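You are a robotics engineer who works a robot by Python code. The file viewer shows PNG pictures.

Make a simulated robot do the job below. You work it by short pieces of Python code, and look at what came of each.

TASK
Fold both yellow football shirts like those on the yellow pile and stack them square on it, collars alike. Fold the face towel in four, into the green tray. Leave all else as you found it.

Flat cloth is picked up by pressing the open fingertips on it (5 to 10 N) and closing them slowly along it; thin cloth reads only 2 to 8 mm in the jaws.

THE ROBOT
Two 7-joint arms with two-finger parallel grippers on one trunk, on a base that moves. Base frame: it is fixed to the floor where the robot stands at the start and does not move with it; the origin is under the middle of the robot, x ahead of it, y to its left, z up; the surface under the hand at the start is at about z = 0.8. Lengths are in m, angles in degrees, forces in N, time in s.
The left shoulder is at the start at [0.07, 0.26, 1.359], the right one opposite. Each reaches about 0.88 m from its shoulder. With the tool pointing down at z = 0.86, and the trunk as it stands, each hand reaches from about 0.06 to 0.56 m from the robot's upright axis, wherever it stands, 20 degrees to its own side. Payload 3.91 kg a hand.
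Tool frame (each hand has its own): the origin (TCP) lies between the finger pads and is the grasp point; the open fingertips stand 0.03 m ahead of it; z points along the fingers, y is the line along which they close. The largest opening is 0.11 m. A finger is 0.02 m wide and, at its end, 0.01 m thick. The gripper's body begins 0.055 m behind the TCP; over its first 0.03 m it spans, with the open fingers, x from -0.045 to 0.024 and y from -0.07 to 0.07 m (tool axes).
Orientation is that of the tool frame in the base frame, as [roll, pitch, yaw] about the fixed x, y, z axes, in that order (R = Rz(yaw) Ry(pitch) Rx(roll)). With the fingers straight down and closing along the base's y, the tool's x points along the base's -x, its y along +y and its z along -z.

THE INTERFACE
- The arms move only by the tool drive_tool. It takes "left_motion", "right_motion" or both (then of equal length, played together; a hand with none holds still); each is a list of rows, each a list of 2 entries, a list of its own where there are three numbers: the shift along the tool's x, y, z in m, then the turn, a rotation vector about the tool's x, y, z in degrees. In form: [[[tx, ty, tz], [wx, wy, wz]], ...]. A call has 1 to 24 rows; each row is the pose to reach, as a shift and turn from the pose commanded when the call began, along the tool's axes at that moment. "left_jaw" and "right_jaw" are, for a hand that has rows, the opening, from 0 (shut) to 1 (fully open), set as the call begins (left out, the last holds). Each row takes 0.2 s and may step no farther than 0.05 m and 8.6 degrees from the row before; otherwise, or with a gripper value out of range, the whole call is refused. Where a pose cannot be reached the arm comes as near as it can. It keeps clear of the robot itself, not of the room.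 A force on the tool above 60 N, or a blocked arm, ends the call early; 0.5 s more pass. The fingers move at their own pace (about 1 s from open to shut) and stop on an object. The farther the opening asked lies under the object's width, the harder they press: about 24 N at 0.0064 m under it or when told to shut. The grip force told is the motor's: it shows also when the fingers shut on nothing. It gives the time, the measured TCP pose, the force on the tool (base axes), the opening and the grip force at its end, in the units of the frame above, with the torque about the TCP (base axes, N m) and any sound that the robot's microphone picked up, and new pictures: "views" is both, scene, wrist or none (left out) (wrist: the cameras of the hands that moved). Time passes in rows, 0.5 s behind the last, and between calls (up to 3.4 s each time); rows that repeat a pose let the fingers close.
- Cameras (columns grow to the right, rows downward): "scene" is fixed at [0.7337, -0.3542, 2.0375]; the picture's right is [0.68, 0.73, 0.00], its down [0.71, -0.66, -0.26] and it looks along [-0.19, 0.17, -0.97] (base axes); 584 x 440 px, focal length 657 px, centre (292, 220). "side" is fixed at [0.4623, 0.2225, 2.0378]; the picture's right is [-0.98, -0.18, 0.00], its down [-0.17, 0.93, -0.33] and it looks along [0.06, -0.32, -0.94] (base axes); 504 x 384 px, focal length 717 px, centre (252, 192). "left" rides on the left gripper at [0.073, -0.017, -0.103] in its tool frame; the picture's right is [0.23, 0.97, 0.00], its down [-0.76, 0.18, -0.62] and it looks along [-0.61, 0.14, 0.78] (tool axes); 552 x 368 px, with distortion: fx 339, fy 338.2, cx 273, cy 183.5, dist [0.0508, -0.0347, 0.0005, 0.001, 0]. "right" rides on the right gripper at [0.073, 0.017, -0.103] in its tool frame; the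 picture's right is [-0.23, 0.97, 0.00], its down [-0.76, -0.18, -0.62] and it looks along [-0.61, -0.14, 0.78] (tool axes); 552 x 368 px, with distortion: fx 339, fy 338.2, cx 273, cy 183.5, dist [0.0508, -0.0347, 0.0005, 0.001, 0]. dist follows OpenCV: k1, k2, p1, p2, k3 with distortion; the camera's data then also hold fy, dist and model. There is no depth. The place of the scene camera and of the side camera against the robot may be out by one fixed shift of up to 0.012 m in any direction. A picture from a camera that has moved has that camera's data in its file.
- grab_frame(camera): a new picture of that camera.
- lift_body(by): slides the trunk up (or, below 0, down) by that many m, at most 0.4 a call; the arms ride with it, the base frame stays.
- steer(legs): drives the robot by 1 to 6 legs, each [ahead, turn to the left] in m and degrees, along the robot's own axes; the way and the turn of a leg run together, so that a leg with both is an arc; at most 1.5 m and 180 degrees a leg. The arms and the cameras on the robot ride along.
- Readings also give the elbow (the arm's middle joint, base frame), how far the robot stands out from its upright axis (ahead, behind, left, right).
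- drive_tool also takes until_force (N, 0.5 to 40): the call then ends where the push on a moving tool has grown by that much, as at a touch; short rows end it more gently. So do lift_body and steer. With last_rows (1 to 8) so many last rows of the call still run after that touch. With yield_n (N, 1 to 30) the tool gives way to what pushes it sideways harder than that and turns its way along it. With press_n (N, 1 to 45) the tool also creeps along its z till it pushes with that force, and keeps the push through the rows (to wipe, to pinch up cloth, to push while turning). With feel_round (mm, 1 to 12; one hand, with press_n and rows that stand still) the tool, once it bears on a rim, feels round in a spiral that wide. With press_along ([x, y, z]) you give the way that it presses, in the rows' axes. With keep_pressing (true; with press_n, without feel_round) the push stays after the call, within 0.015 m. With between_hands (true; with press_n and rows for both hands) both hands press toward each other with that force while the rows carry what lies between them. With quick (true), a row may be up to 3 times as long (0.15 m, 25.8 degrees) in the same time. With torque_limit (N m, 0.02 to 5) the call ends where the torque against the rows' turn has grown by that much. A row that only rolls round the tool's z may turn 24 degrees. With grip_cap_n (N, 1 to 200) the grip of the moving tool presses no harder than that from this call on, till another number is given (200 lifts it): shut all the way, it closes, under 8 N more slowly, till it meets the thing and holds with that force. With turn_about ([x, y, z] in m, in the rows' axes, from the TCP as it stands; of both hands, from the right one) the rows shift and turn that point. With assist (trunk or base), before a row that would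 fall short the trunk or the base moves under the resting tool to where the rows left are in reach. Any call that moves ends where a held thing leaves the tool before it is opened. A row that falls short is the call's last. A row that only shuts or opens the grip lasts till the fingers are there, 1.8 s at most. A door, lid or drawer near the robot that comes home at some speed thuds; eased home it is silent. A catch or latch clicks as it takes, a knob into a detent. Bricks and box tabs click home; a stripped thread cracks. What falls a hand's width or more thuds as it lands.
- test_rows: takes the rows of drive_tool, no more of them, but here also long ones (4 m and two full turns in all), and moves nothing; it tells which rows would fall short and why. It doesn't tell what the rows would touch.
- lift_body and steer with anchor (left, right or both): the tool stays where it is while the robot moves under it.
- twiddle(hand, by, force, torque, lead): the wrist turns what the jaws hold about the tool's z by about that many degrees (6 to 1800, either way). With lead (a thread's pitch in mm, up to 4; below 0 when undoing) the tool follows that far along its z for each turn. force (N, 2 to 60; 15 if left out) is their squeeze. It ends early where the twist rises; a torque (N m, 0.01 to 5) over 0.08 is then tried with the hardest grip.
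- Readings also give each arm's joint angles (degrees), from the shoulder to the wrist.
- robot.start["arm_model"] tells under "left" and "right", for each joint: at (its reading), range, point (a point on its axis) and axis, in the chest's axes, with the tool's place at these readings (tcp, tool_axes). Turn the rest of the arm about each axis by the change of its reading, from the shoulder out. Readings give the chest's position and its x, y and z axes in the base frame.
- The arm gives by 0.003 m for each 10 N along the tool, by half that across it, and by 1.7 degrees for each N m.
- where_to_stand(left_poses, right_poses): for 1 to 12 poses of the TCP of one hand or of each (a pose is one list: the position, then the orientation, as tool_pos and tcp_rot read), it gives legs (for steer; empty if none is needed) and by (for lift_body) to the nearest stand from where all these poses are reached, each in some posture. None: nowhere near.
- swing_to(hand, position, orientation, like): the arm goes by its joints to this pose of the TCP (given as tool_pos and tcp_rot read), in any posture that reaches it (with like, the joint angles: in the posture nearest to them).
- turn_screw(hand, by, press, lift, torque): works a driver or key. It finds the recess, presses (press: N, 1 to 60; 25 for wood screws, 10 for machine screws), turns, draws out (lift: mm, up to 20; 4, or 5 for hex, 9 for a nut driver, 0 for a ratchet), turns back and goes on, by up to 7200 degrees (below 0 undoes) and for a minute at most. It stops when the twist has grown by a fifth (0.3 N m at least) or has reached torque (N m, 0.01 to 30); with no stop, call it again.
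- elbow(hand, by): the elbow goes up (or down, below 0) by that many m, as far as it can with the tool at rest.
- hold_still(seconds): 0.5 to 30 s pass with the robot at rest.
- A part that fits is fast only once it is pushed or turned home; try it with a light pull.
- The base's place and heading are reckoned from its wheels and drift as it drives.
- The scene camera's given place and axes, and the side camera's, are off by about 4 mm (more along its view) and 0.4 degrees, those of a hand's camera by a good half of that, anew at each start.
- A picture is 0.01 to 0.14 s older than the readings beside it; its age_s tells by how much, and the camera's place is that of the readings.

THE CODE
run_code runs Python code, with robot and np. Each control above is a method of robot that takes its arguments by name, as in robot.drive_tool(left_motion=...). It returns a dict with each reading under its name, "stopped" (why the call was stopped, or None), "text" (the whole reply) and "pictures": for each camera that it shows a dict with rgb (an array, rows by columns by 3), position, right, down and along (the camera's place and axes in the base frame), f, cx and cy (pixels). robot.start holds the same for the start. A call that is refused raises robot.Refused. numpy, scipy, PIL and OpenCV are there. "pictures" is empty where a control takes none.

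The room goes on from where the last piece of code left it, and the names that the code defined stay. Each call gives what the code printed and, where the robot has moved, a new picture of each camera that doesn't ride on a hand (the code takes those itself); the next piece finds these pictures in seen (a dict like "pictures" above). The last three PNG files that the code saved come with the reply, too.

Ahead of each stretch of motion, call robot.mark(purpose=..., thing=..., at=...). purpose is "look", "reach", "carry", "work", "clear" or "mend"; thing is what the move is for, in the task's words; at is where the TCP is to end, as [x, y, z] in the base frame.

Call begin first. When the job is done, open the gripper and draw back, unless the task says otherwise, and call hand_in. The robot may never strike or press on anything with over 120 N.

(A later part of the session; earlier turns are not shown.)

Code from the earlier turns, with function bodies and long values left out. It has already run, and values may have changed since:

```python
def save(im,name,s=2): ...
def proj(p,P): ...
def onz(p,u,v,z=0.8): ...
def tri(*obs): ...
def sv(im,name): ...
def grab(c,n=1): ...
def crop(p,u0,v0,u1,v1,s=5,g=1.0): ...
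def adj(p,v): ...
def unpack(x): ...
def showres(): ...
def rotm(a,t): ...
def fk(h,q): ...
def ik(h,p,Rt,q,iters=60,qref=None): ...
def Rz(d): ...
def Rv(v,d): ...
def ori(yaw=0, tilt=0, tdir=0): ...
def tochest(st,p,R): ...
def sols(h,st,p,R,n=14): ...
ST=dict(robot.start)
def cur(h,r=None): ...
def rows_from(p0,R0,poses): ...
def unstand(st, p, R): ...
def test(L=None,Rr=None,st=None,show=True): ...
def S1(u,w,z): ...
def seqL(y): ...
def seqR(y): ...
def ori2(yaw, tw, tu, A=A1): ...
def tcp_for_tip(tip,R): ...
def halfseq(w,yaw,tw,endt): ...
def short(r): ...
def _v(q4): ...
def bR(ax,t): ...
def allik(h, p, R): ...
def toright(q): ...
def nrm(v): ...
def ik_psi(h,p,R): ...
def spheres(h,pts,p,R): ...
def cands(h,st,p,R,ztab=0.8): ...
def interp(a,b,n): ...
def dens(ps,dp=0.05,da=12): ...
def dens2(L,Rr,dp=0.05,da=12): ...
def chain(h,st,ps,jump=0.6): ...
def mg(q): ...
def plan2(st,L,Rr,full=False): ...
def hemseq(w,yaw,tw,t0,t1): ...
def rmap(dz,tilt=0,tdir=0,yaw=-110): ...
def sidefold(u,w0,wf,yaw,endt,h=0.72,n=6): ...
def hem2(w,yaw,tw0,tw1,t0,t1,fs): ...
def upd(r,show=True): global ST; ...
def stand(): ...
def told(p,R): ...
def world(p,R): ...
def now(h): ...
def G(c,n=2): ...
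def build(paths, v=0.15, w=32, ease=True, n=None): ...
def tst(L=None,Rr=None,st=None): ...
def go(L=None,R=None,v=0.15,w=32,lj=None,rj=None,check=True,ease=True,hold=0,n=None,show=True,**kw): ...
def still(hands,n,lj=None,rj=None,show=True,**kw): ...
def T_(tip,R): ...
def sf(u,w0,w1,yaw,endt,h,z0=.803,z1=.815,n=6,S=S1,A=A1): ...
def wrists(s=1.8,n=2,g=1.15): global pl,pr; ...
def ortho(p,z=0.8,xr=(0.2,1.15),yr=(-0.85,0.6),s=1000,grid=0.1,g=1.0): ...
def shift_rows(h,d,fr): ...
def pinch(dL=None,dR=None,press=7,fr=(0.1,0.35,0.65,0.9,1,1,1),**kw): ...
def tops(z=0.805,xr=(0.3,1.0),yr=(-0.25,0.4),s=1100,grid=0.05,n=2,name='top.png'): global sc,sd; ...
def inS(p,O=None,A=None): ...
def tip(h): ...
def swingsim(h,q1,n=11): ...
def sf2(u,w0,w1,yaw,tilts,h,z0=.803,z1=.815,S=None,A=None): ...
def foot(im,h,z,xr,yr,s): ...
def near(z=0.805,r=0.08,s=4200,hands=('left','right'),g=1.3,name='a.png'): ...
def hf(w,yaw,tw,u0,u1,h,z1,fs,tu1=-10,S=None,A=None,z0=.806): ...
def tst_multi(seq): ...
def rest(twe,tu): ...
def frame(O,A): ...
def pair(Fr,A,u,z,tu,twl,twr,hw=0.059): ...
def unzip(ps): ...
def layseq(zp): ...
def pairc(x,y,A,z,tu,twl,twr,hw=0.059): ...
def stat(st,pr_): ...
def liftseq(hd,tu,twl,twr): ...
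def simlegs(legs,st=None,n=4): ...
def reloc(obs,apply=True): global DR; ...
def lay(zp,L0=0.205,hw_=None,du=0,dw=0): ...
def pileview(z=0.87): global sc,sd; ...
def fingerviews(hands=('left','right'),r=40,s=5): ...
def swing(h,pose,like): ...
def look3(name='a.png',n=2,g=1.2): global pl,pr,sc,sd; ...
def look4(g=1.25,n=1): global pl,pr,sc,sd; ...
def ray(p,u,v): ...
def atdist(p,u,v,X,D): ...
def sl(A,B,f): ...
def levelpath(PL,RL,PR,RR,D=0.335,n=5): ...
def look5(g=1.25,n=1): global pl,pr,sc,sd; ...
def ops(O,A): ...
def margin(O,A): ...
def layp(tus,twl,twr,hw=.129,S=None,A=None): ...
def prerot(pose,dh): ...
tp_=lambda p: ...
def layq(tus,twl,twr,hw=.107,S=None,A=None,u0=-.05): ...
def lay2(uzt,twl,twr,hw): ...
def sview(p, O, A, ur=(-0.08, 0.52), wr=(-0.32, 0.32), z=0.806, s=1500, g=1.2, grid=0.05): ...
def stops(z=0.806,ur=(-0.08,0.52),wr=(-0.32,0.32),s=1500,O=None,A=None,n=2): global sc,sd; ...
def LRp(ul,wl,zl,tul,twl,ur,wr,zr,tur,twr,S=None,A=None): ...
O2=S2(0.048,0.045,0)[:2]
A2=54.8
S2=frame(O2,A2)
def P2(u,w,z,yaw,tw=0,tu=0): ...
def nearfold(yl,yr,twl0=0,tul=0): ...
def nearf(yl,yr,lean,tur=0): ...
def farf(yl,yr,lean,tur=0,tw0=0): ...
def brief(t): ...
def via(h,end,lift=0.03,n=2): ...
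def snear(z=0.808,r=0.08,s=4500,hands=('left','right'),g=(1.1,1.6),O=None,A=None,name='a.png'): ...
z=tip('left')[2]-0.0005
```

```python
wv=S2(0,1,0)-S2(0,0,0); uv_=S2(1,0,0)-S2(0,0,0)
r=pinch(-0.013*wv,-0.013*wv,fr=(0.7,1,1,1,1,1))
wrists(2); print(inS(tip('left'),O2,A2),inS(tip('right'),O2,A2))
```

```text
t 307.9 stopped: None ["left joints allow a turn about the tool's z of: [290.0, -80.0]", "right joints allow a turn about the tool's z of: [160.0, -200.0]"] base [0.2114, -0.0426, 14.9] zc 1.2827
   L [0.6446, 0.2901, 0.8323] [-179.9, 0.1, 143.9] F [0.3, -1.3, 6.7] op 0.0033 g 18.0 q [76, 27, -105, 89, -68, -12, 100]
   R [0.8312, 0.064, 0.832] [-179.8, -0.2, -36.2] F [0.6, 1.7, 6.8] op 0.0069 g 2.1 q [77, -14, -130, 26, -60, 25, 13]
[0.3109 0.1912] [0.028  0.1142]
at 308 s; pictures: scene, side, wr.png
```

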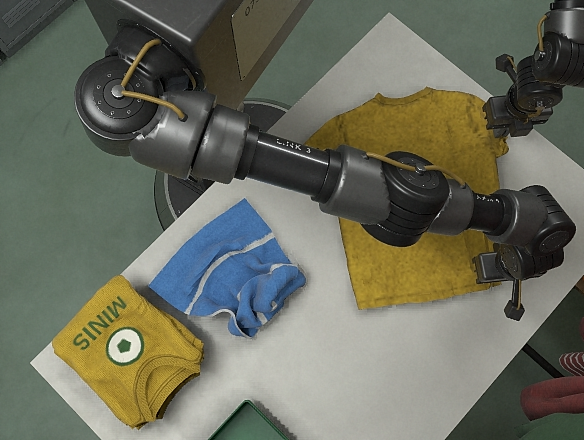

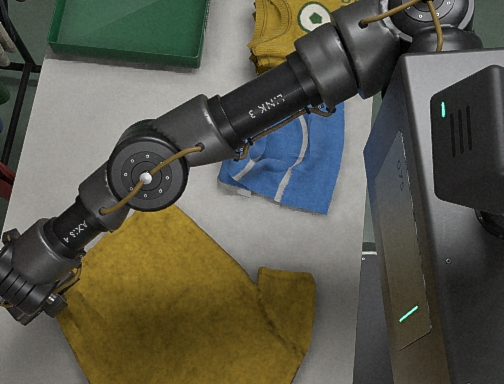

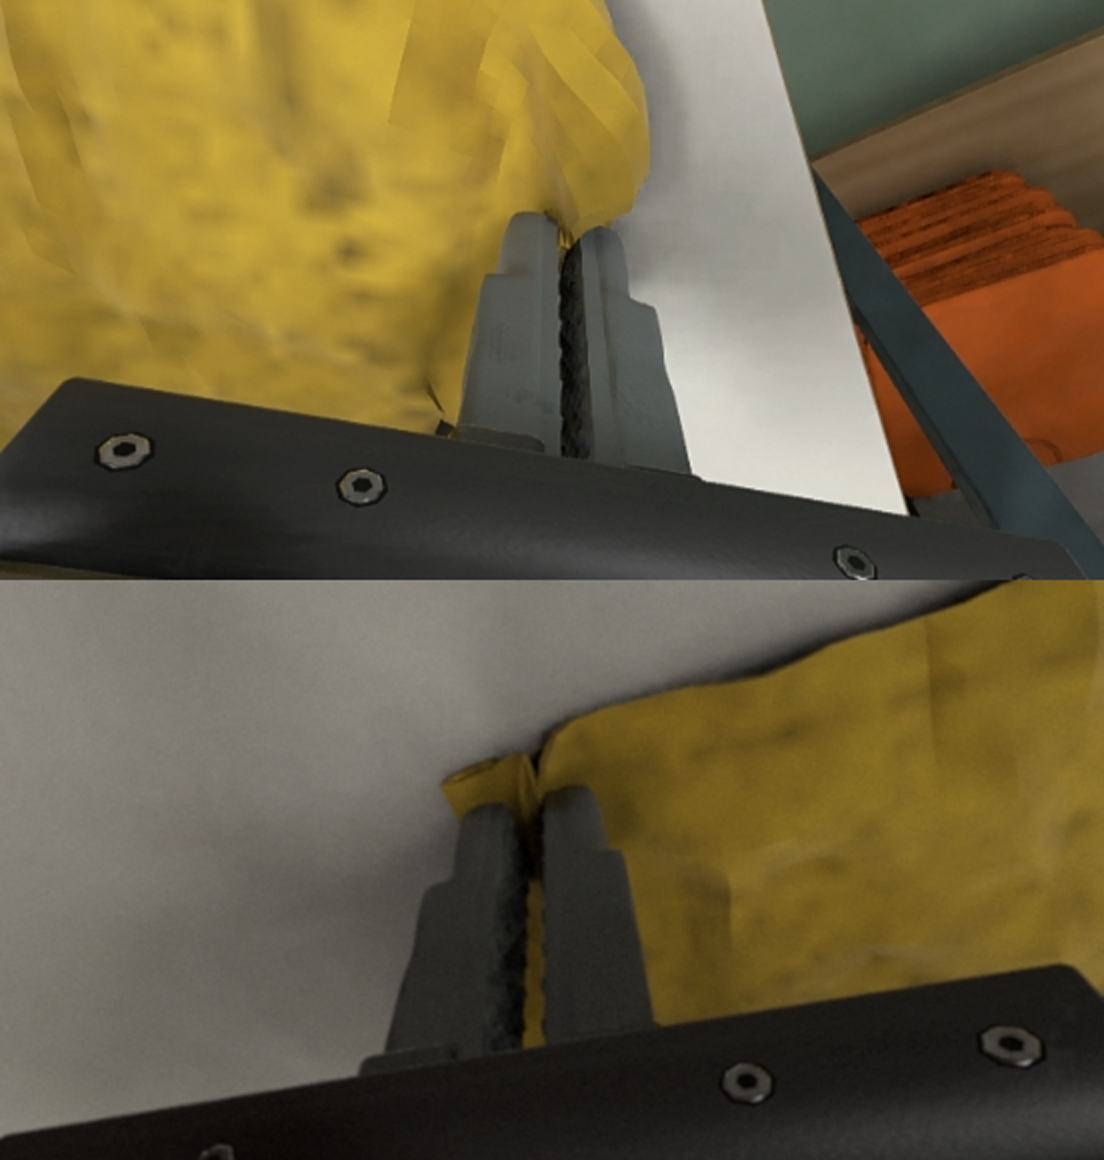

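```python
r=robot.grab_frame(camera='right'); print(r['text'][:600]); wrists(2)
```

```text
taken
at 308 s; pictures: wr.png
```

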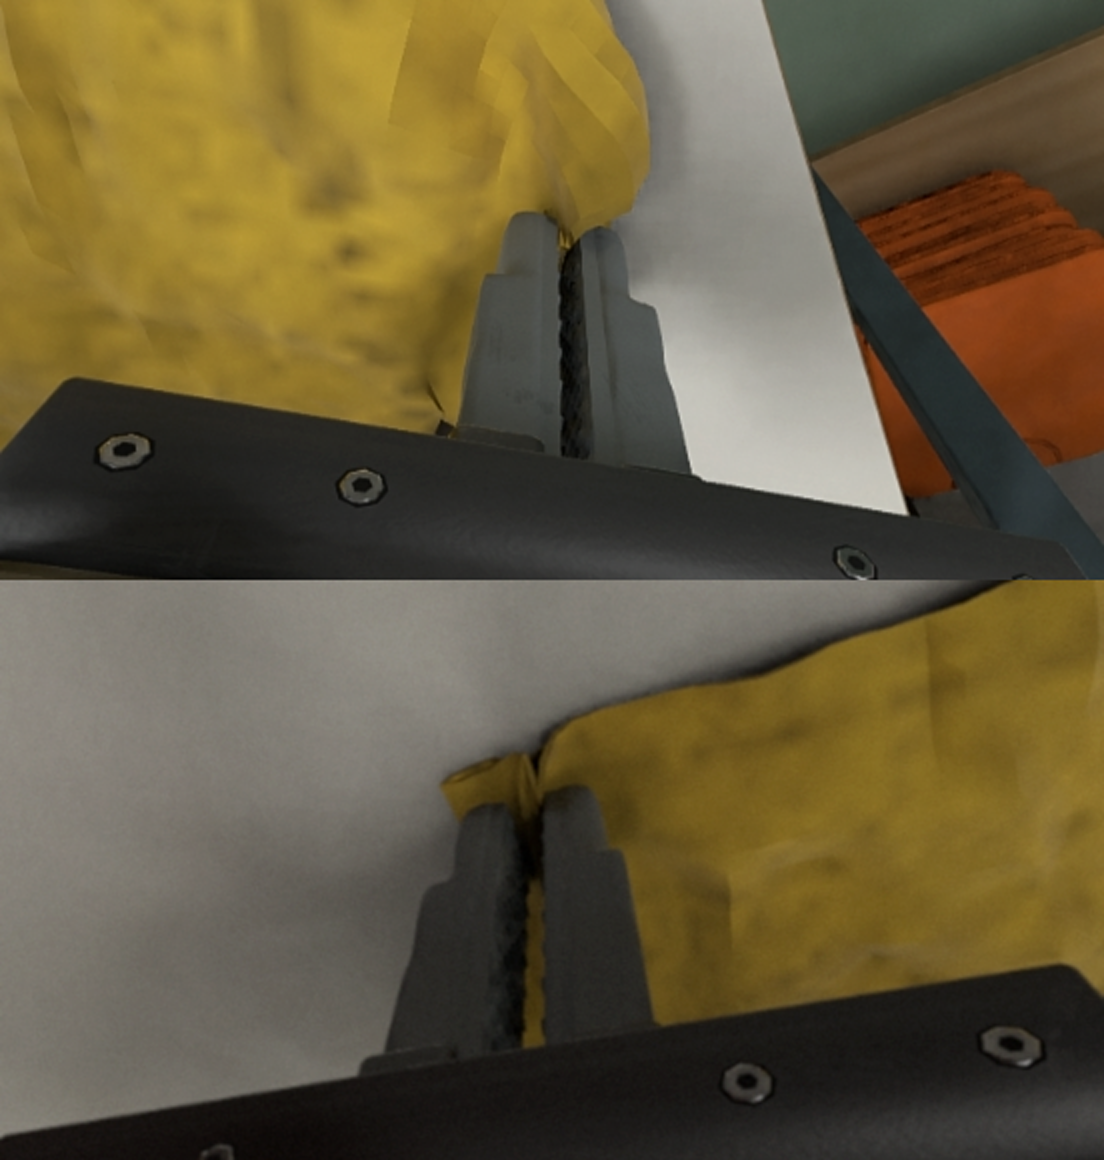

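```python
r=still(('left','right'),2,lj=0,rj=0,press_n=5,grip_cap_n=200)
ul,wl=inS(tip('left'),O2,A2); ur,wr_=inS(tip('right'),O2,A2)
Lf=sf2(ul,wl,0.014,-36,[6,14,20,20,15,10],.072,z1=.822,S=S2,A=A2); Rf=sf2(ur,wr_,.079,144,[8,17,26,34,41,46],.016,z1=.815,S=S2,A=A2)
print(tst(Lf,Rf))
if ST['right_gripper_force']>15 and 0.002<ST['right_opening']<0.008:
    robot.mark(purpose='work',thing='second yellow football shirt: fold the far side in',at=[float(a) for a in Lf[-1][0]])
    go(Lf,Rf,v=0.11)
wrists(2); stops()
```

```text
t 308.9 stopped: None ["left joints allow a turn about the tool's z of: [290.0, -70.0]", "right joints allow a turn about the tool's z of: [160.0, -200.0]"] base [0.2114, -0.0426, 15.0] zc 1.2827
   L [0.6446, 0.2905, 0.8324] [-179.9, 0.1, 143.9] F [0.0, -1.4, 4.6] op 0.0033 g 17.6 q [76, 27, -104, 89, -68, -12, 100]
   R [0.8313, 0.0642, 0.8322] [-179.8, -0.2, -36.3] F [0.1, 1.5, 4.4] op 0.003 g 23.7 q [77, -14, -129, 26, -60, 25, 13]
every row is in reach
t 312.2 stopped: None ["left joints allow a turn about the tool's z of: [330.0, -20.0]", "right joints allow a turn about the tool's z of: [260.0, -190.0]"] base [0.2114, -0.0426, 15.0] zc 1.2843
   L [0.5402, 0.1412, 0.8485] [169.8, -0.5, 144.0] F [0.2, -0.6, 0.0] op 0.003 g 17.4 q [84, 0, -126, 115, -69, -24, 155]
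   R [0.7988, 0.017, 0.8336] [-134.1, 0.9, -35.3] F [-0.5, -0.6, -0.1] op 0.0026 g 23.2 q [68, 29, -112, 92, -7, -28, -1]
at 312 s; pictures: scene, side, wr.png, top.png
```

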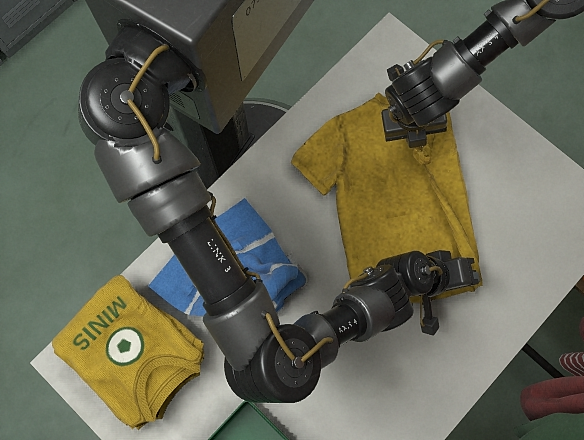

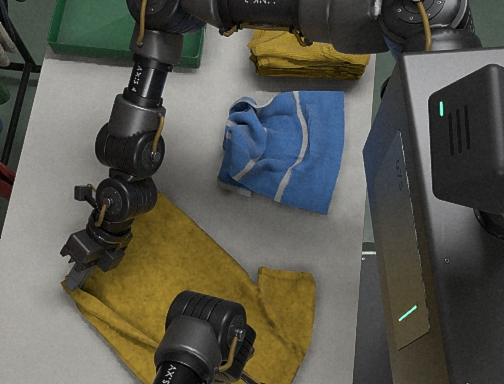

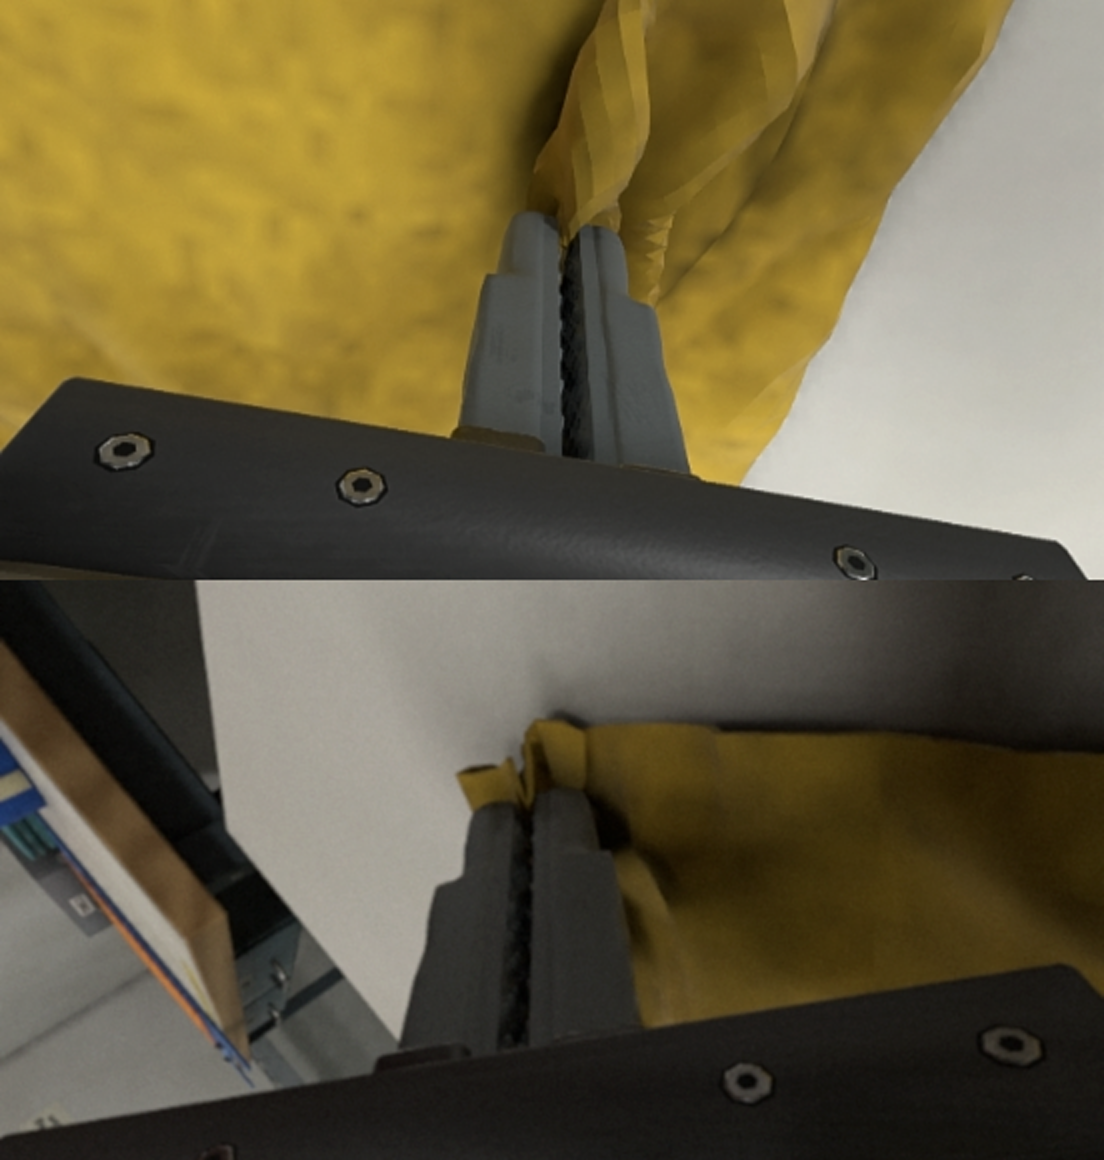

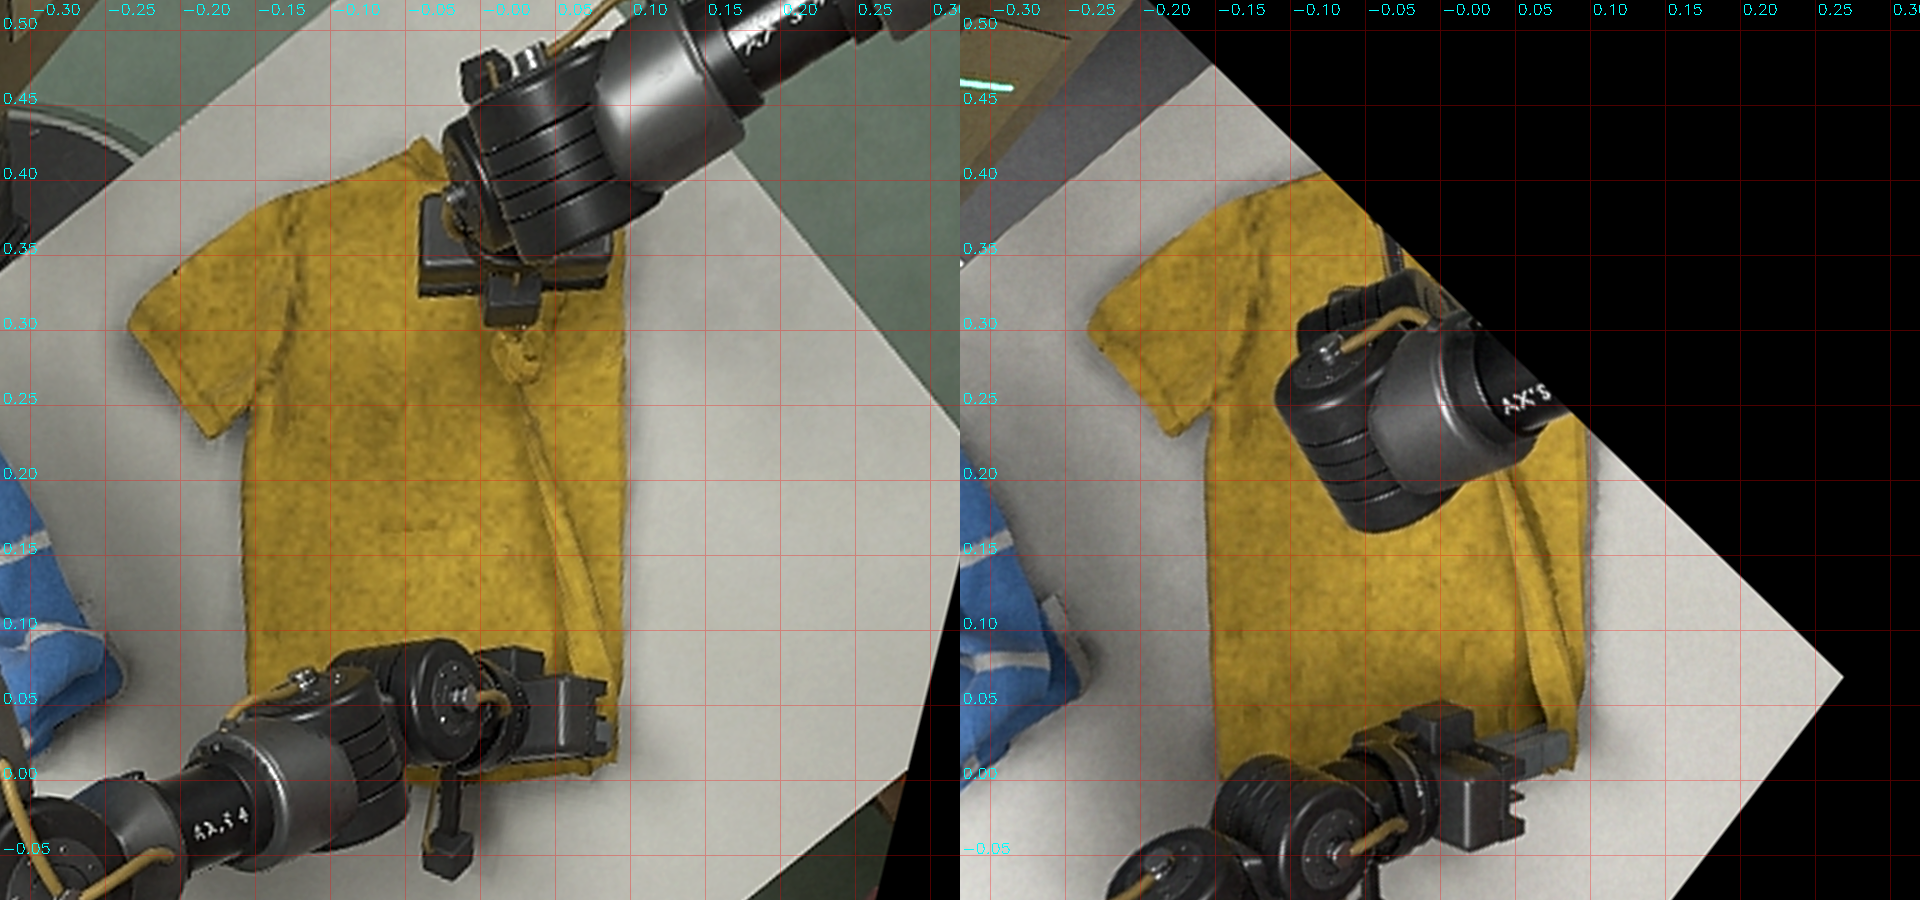

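```python
L_=[P2(ul,.014,.823,-37,8),P2(ul,.007,.822,-39,3),P2(ul,-.026,.821,-42),P2(ul,-.06,.821,-45),P2(ul-.003,-.09,.855,-47)]
R_=[P2(ur,.080,.817,144,32),P2(ur,.075,.815,144,16),P2(ur,.043,.813,144,4),P2(ur,.010,.813,144,2),P2(ur,-.015,.85,144,0)]
print(tst(L_,R_))
robot.mark(purpose='clear',thing='second yellow football shirt: far side',at=[float(a) for a in L_[-1][0]])
go(L_,R_,v=0.08,w=32,lj=0.14,rj=0.14)
wrists(2); stops()
```

```text
every row is in reach
t 315.5 stopped: None ["left joints allow a turn about the tool's z of: [330.0, -10.0]", "right joints allow a turn about the tool's z of: [140.0, -220.0]"] base [0.2114, -0.0426, 15.0] zc 1.2836
   L [0.4845, 0.0584, 0.8848] [179.8, 0.1, 133.1] F [-0.1, -0.2, -0.3] op 0.0149 g 0.1 q [86, -7, -119, 123, -68, -19, 156]
   R [0.7561, -0.0409, 0.8799] [179.9, -0.1, -36.4] F [-0.2, 0.2, -0.5] op 0.0158 g 0.0 q [84, 16, -109, 86, -69, -4, 32]
at 316 s; pictures: scene, side, wr.png, top.png
```

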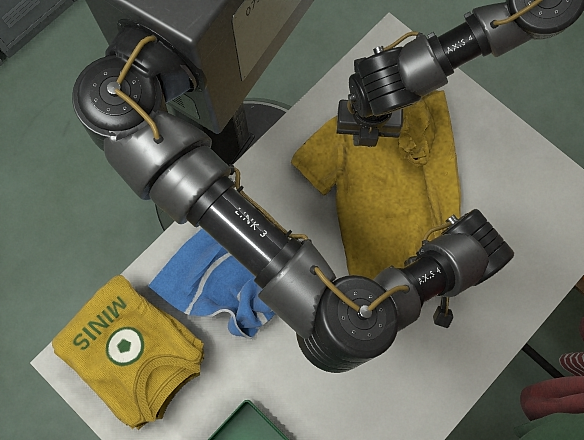

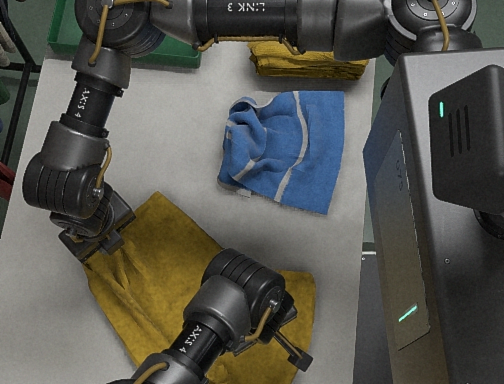

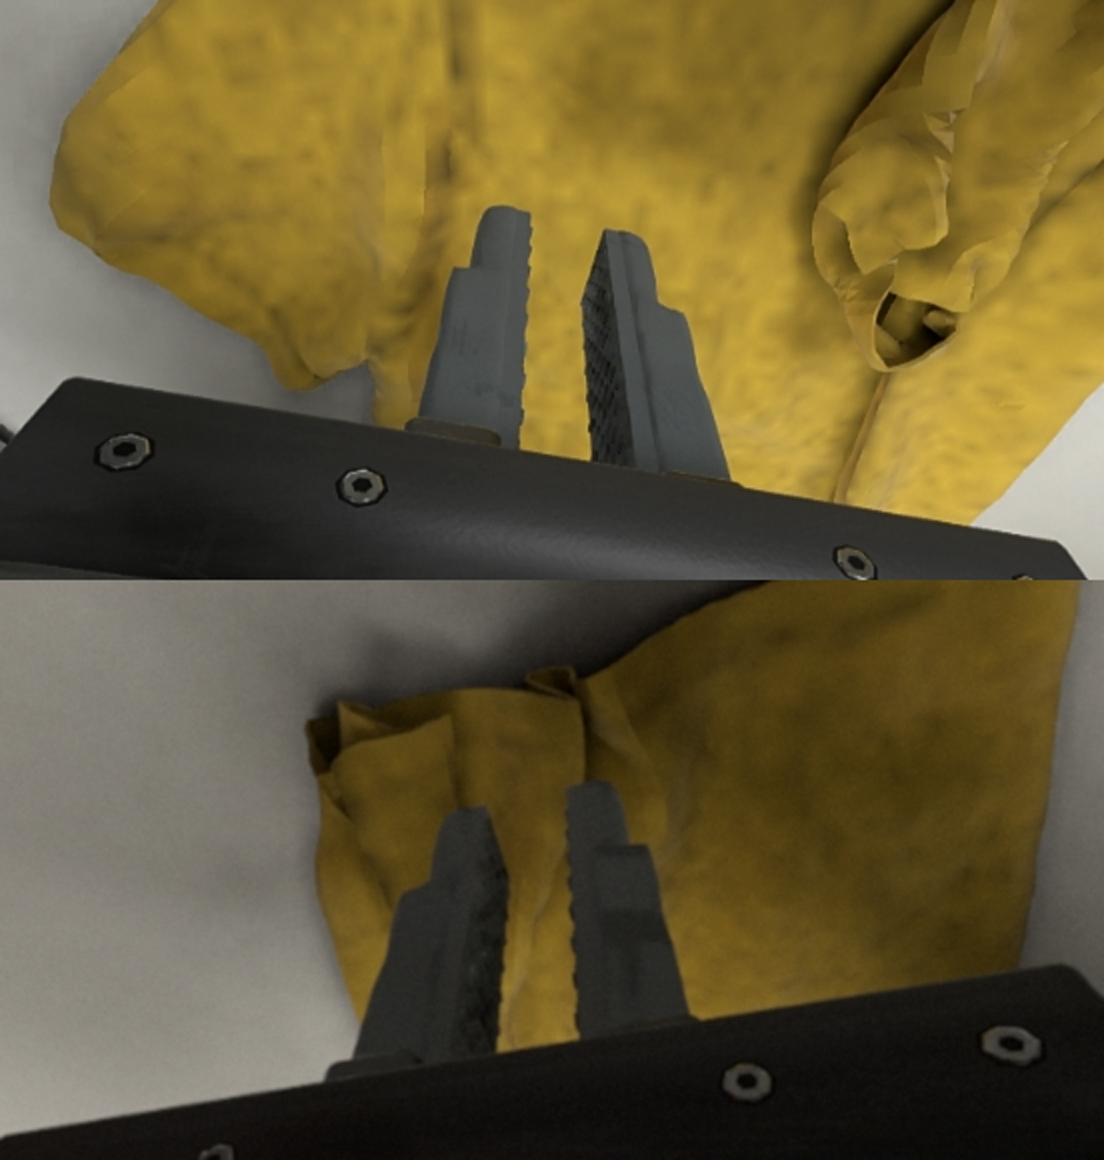

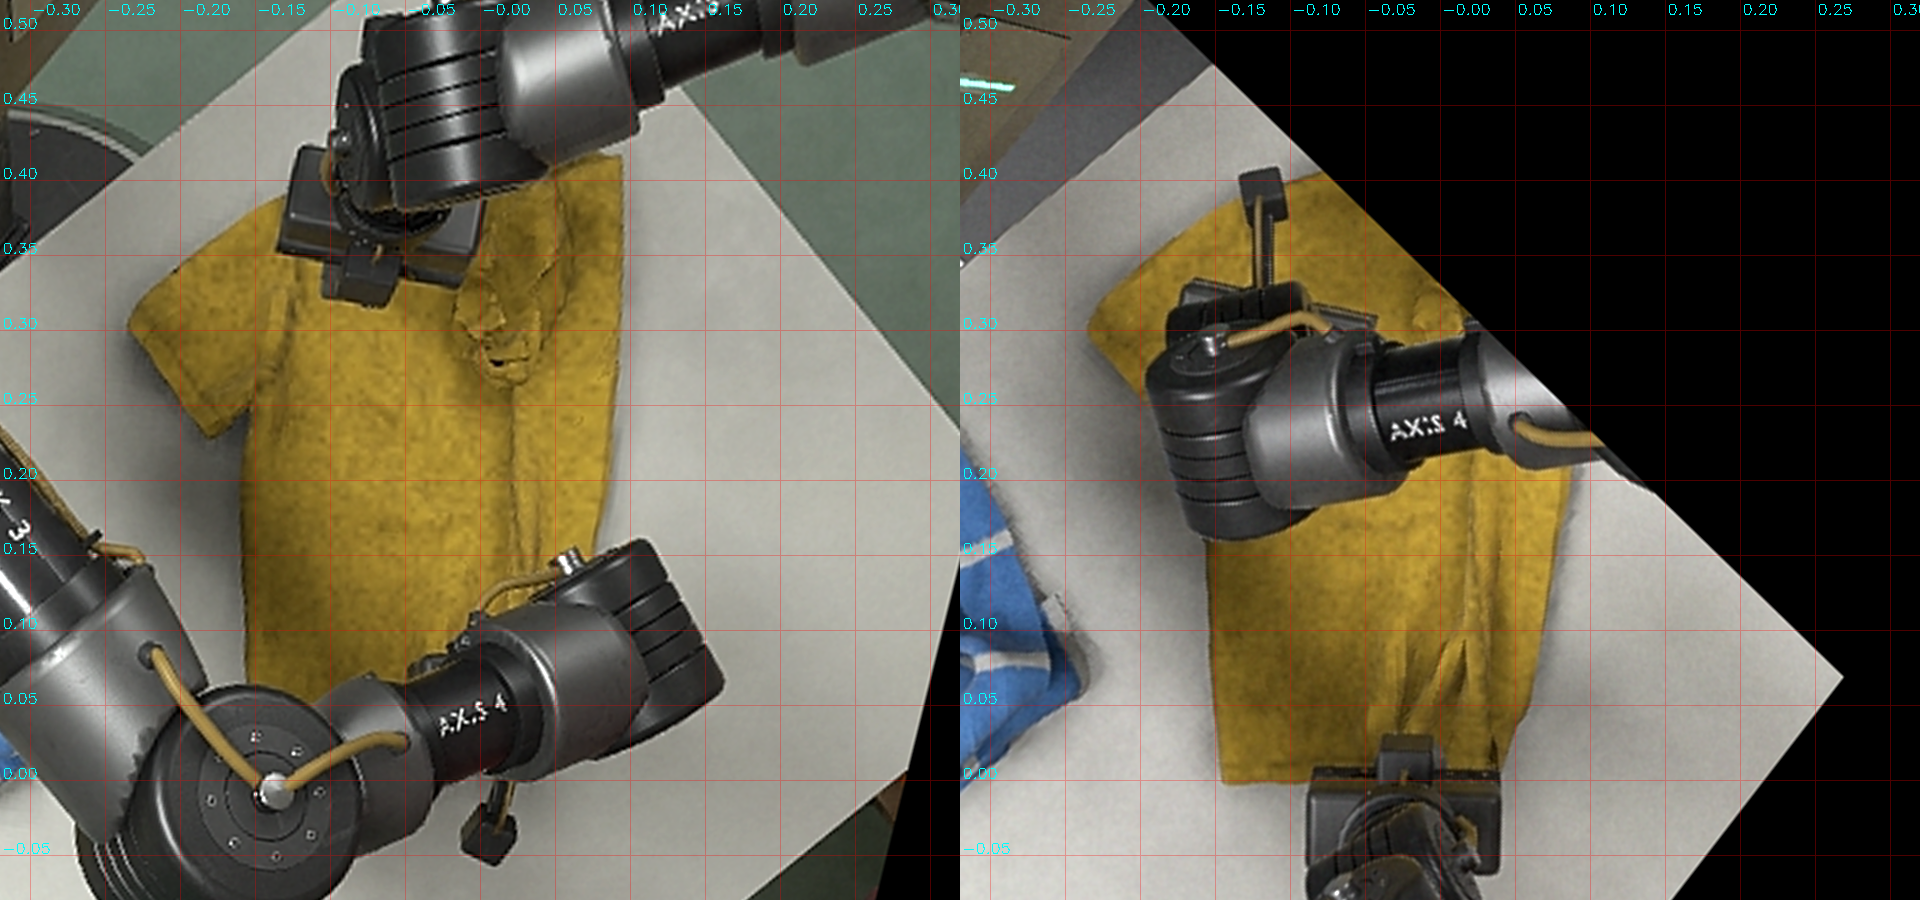

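```python
pl=G('left',4); pr=G('right',4)
sv(np.hstack([sview(pl,O2,A2,(0.2,0.42),(-0.08,0.14),0.818,4200,1.1,0.02),sview(pr,O2,A2,(-0.04,0.18),(-0.10,0.12),0.812,4200,1.7,0.02)]),'a.png')
sv(crop(pr,130,20,380,240,6,1.9),'b.png')
sv(crop(pl,370,0,552,220,6,1.2),'c.png')
```

```text
Traceback (most recent call last):
  File "code162", line 2, in <module>
    sv(np.hstack([sview(pl,O2,A2,(0.2,0.42),(-0.08,0.14),0.818,4200,1.1,0.02),sview(pr,O2,A2,(-0.04,0.18),(-0.10,0.12),0.812,4200,1.7,0.02)]),'a.png')
       ~~~~~~~~~^^^^^^^^^^^^^^^^^^^^^^^^^^^^^^^^^^^^^^^^^^^^^^^^^^^^^^^^^^^^^^^^^^^^^^^^^^^^^^^^^^^^^^^^^^^^^^^^^^^^^^^^^^^^^^^^^^^^^^^^^^^^^
ValueError: all the input array dimensions except for the concatenation axis must match exactly, but along dimension 0, the array at index 0 has size 923 and the array at index 1 has size 924
at 316 s; pictures: none, as the robot has not moved
```

```python
def hs(*ims):
    m=max(i.shape[0] for i in ims); return np.hstack([np.pad(i,((0,m-i.shape[0]),(0,0),(0,0))) for i in ims])
sv(hs(sview(pl,O2,A2,(0.2,0.42),(-0.08,0.14),0.818,4200,1.1,0.02),sview(pr,O2,A2,(-0.04,0.18),(-0.10,0.12),0.812,4200,1.7,0.02)),'a.png')
sv(crop(pr,130,20,380,240,6,1.9),'b.png')
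sv(crop(pl,370,0,552,220,6,1.2),'c.png')
```

```text
at 316 s; pictures: a.png, b.png, c.png
```

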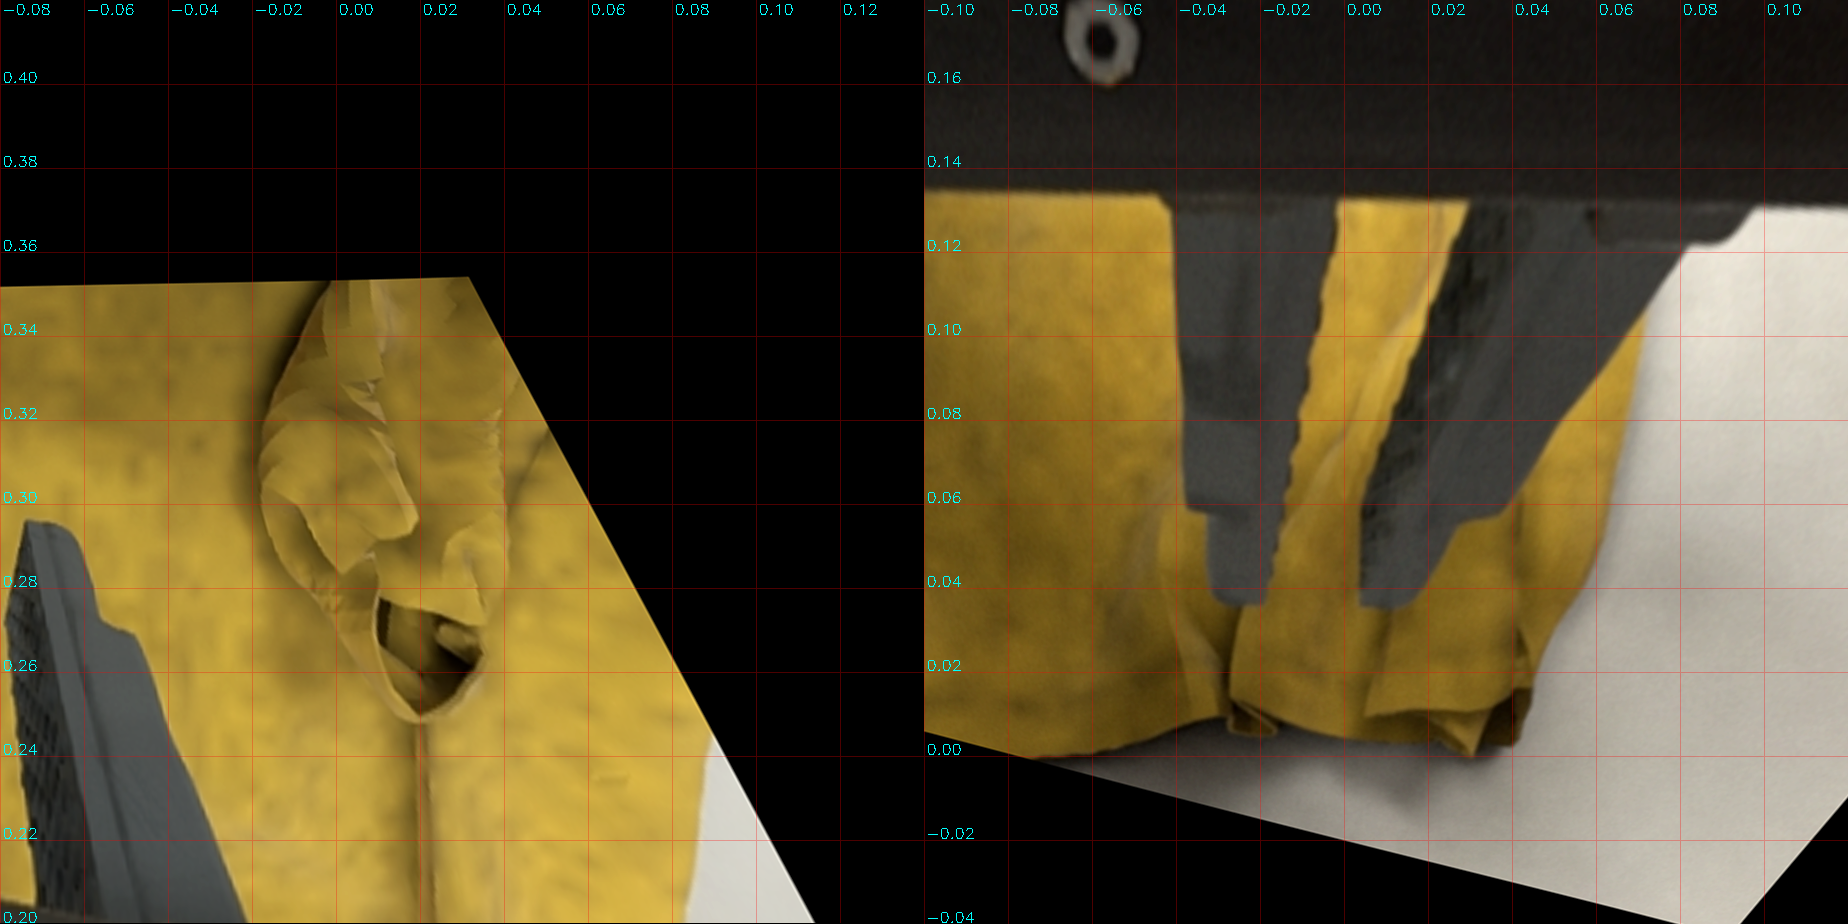

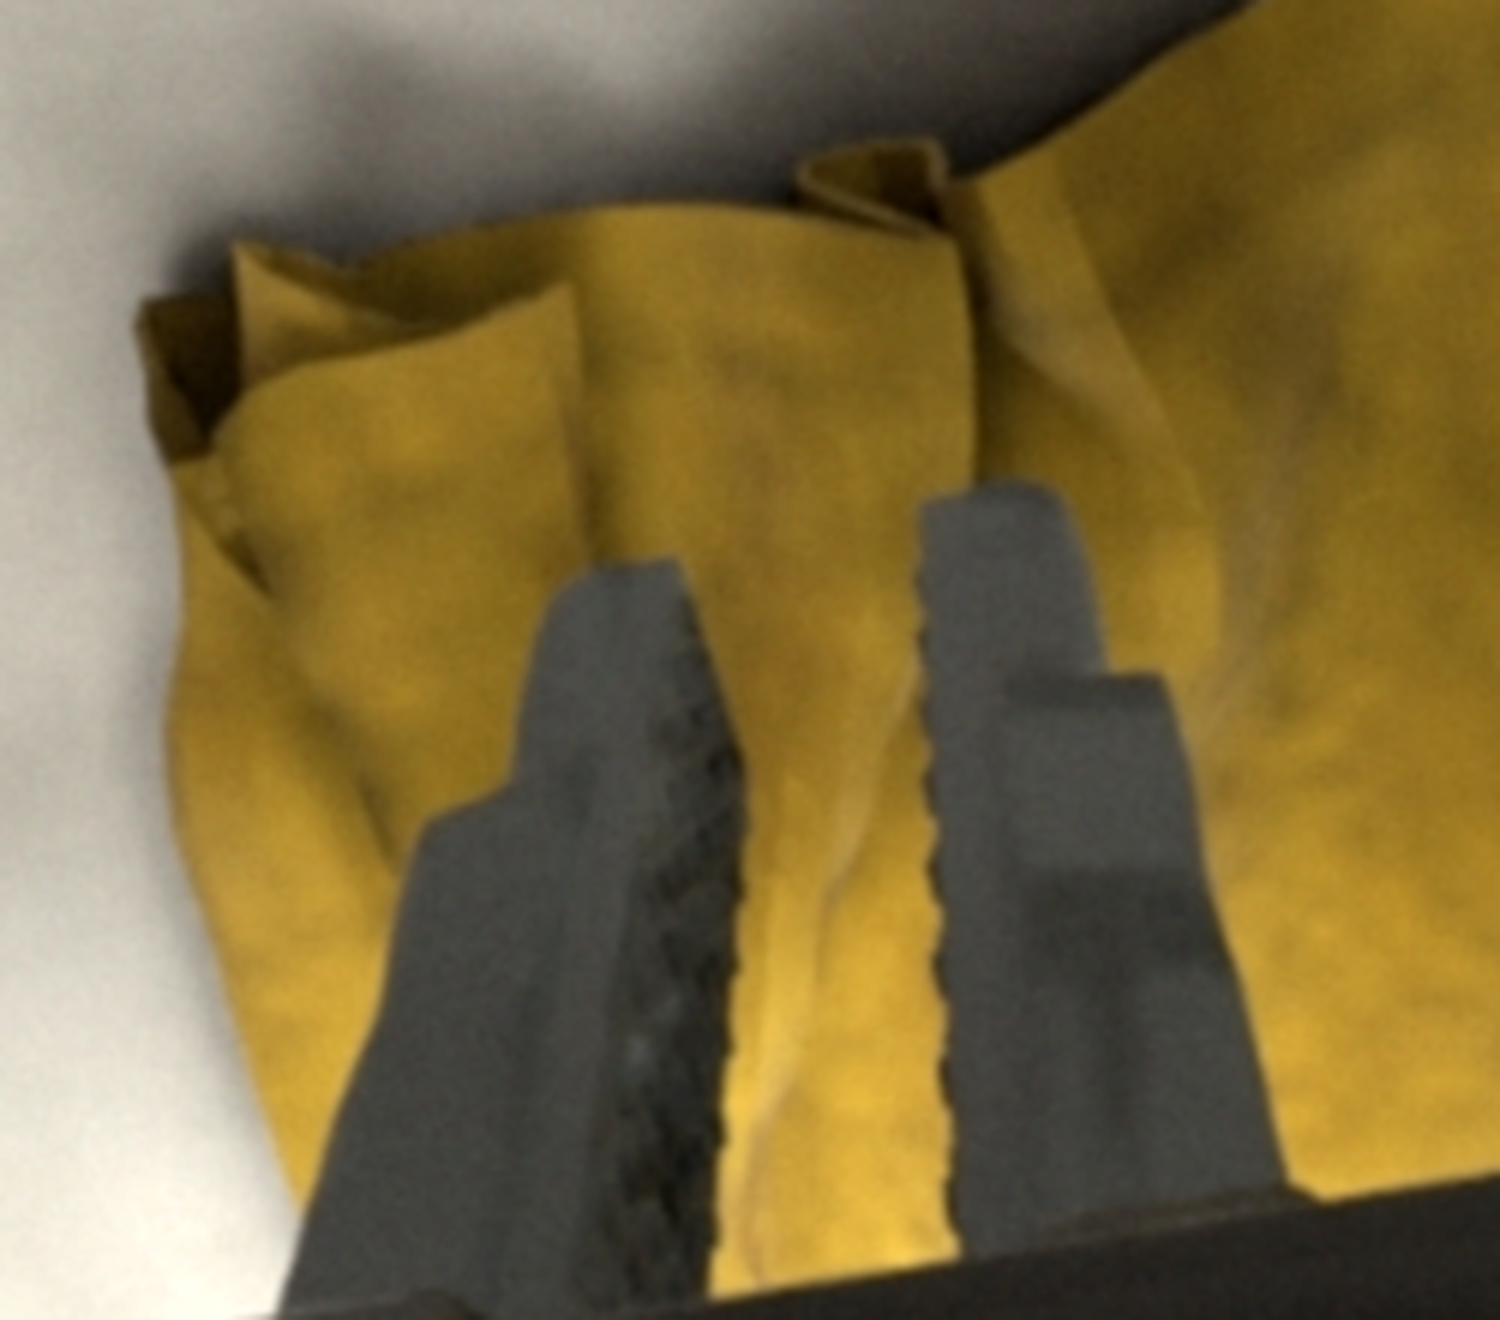

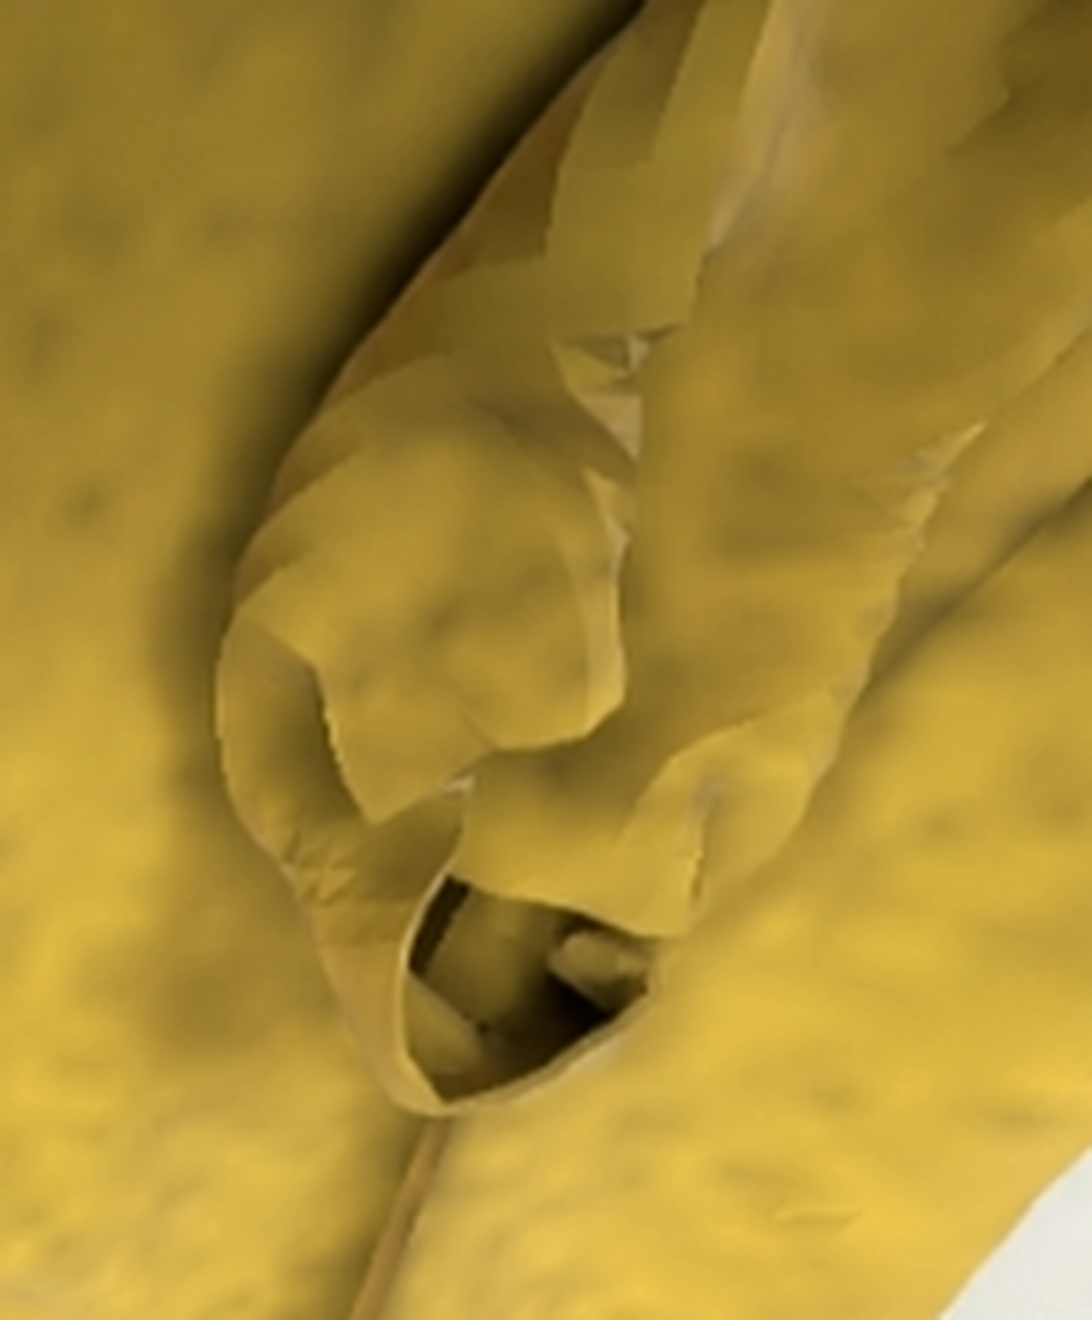

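```python
robot.mark(purpose='mend',thing='second yellow football shirt: draw the far hem fold back out',at=[float(a) for a in S2(.022,.066,.835)])
L_=[P2(.305,-.14,.858,-49),P2(.303,-.19,.85,-50),P2(.303,-.197,.835,-50)]
R_=[P2(.024,.012,.845,144),P2(.022,.025,.83,144),P2(.022,.026,.812,144)]
print(tst(L_,R_))
go(L_,R_,v=0.12,lj=0.33)
r=still(('right',),3,press_n=4)
wrists(2); snear(z=0.808)
```

```text
every row is in reach
t 317.4 stopped: None ["left joints allow a turn about the tool's z of: [330.0, -10.0]", "right joints allow a turn about the tool's z of: [160.0, -210.0]"] base [0.2114, -0.0426, 15.0] zc 1.2836
   L [0.4269, -0.0319, 0.8658] [-179.7, 0.1, 130.1] F [0.0, -0.3, 0.1] op 0.036 g 0.0 q [80, -24, -119, 117, -71, -20, 165]
   R [0.7856, -0.0119, 0.8421] [179.8, -0.1, -35.9] F [0.0, 0.2, 0.1] op 0.0158 g 0.1 q [80, 8, -111, 68, -65, -1, 23]
t 318.3 stopped: None ["right joints allow a turn about the tool's z of: [160.0, -210.0]"] base [0.2114, -0.0426, 15.0] zc 1.2836
   L [0.4271, -0.0317, 0.8656] [-179.7, 0.1, 130.1] F [0.2, -0.2, -0.1] op 0.036 g 0.0 q [80, -24, -119, 117, -71, -20, 165]
   R [0.7857, -0.0115, 0.8384] [179.8, -0.1, -35.9] F [-0.4, 0.6, 0.2] op 0.0158 g 0.1 q [80, 8, -112, 68, -65, -1, 22]
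at 318 s; pictures: scene, side, wr.png, a.png
```

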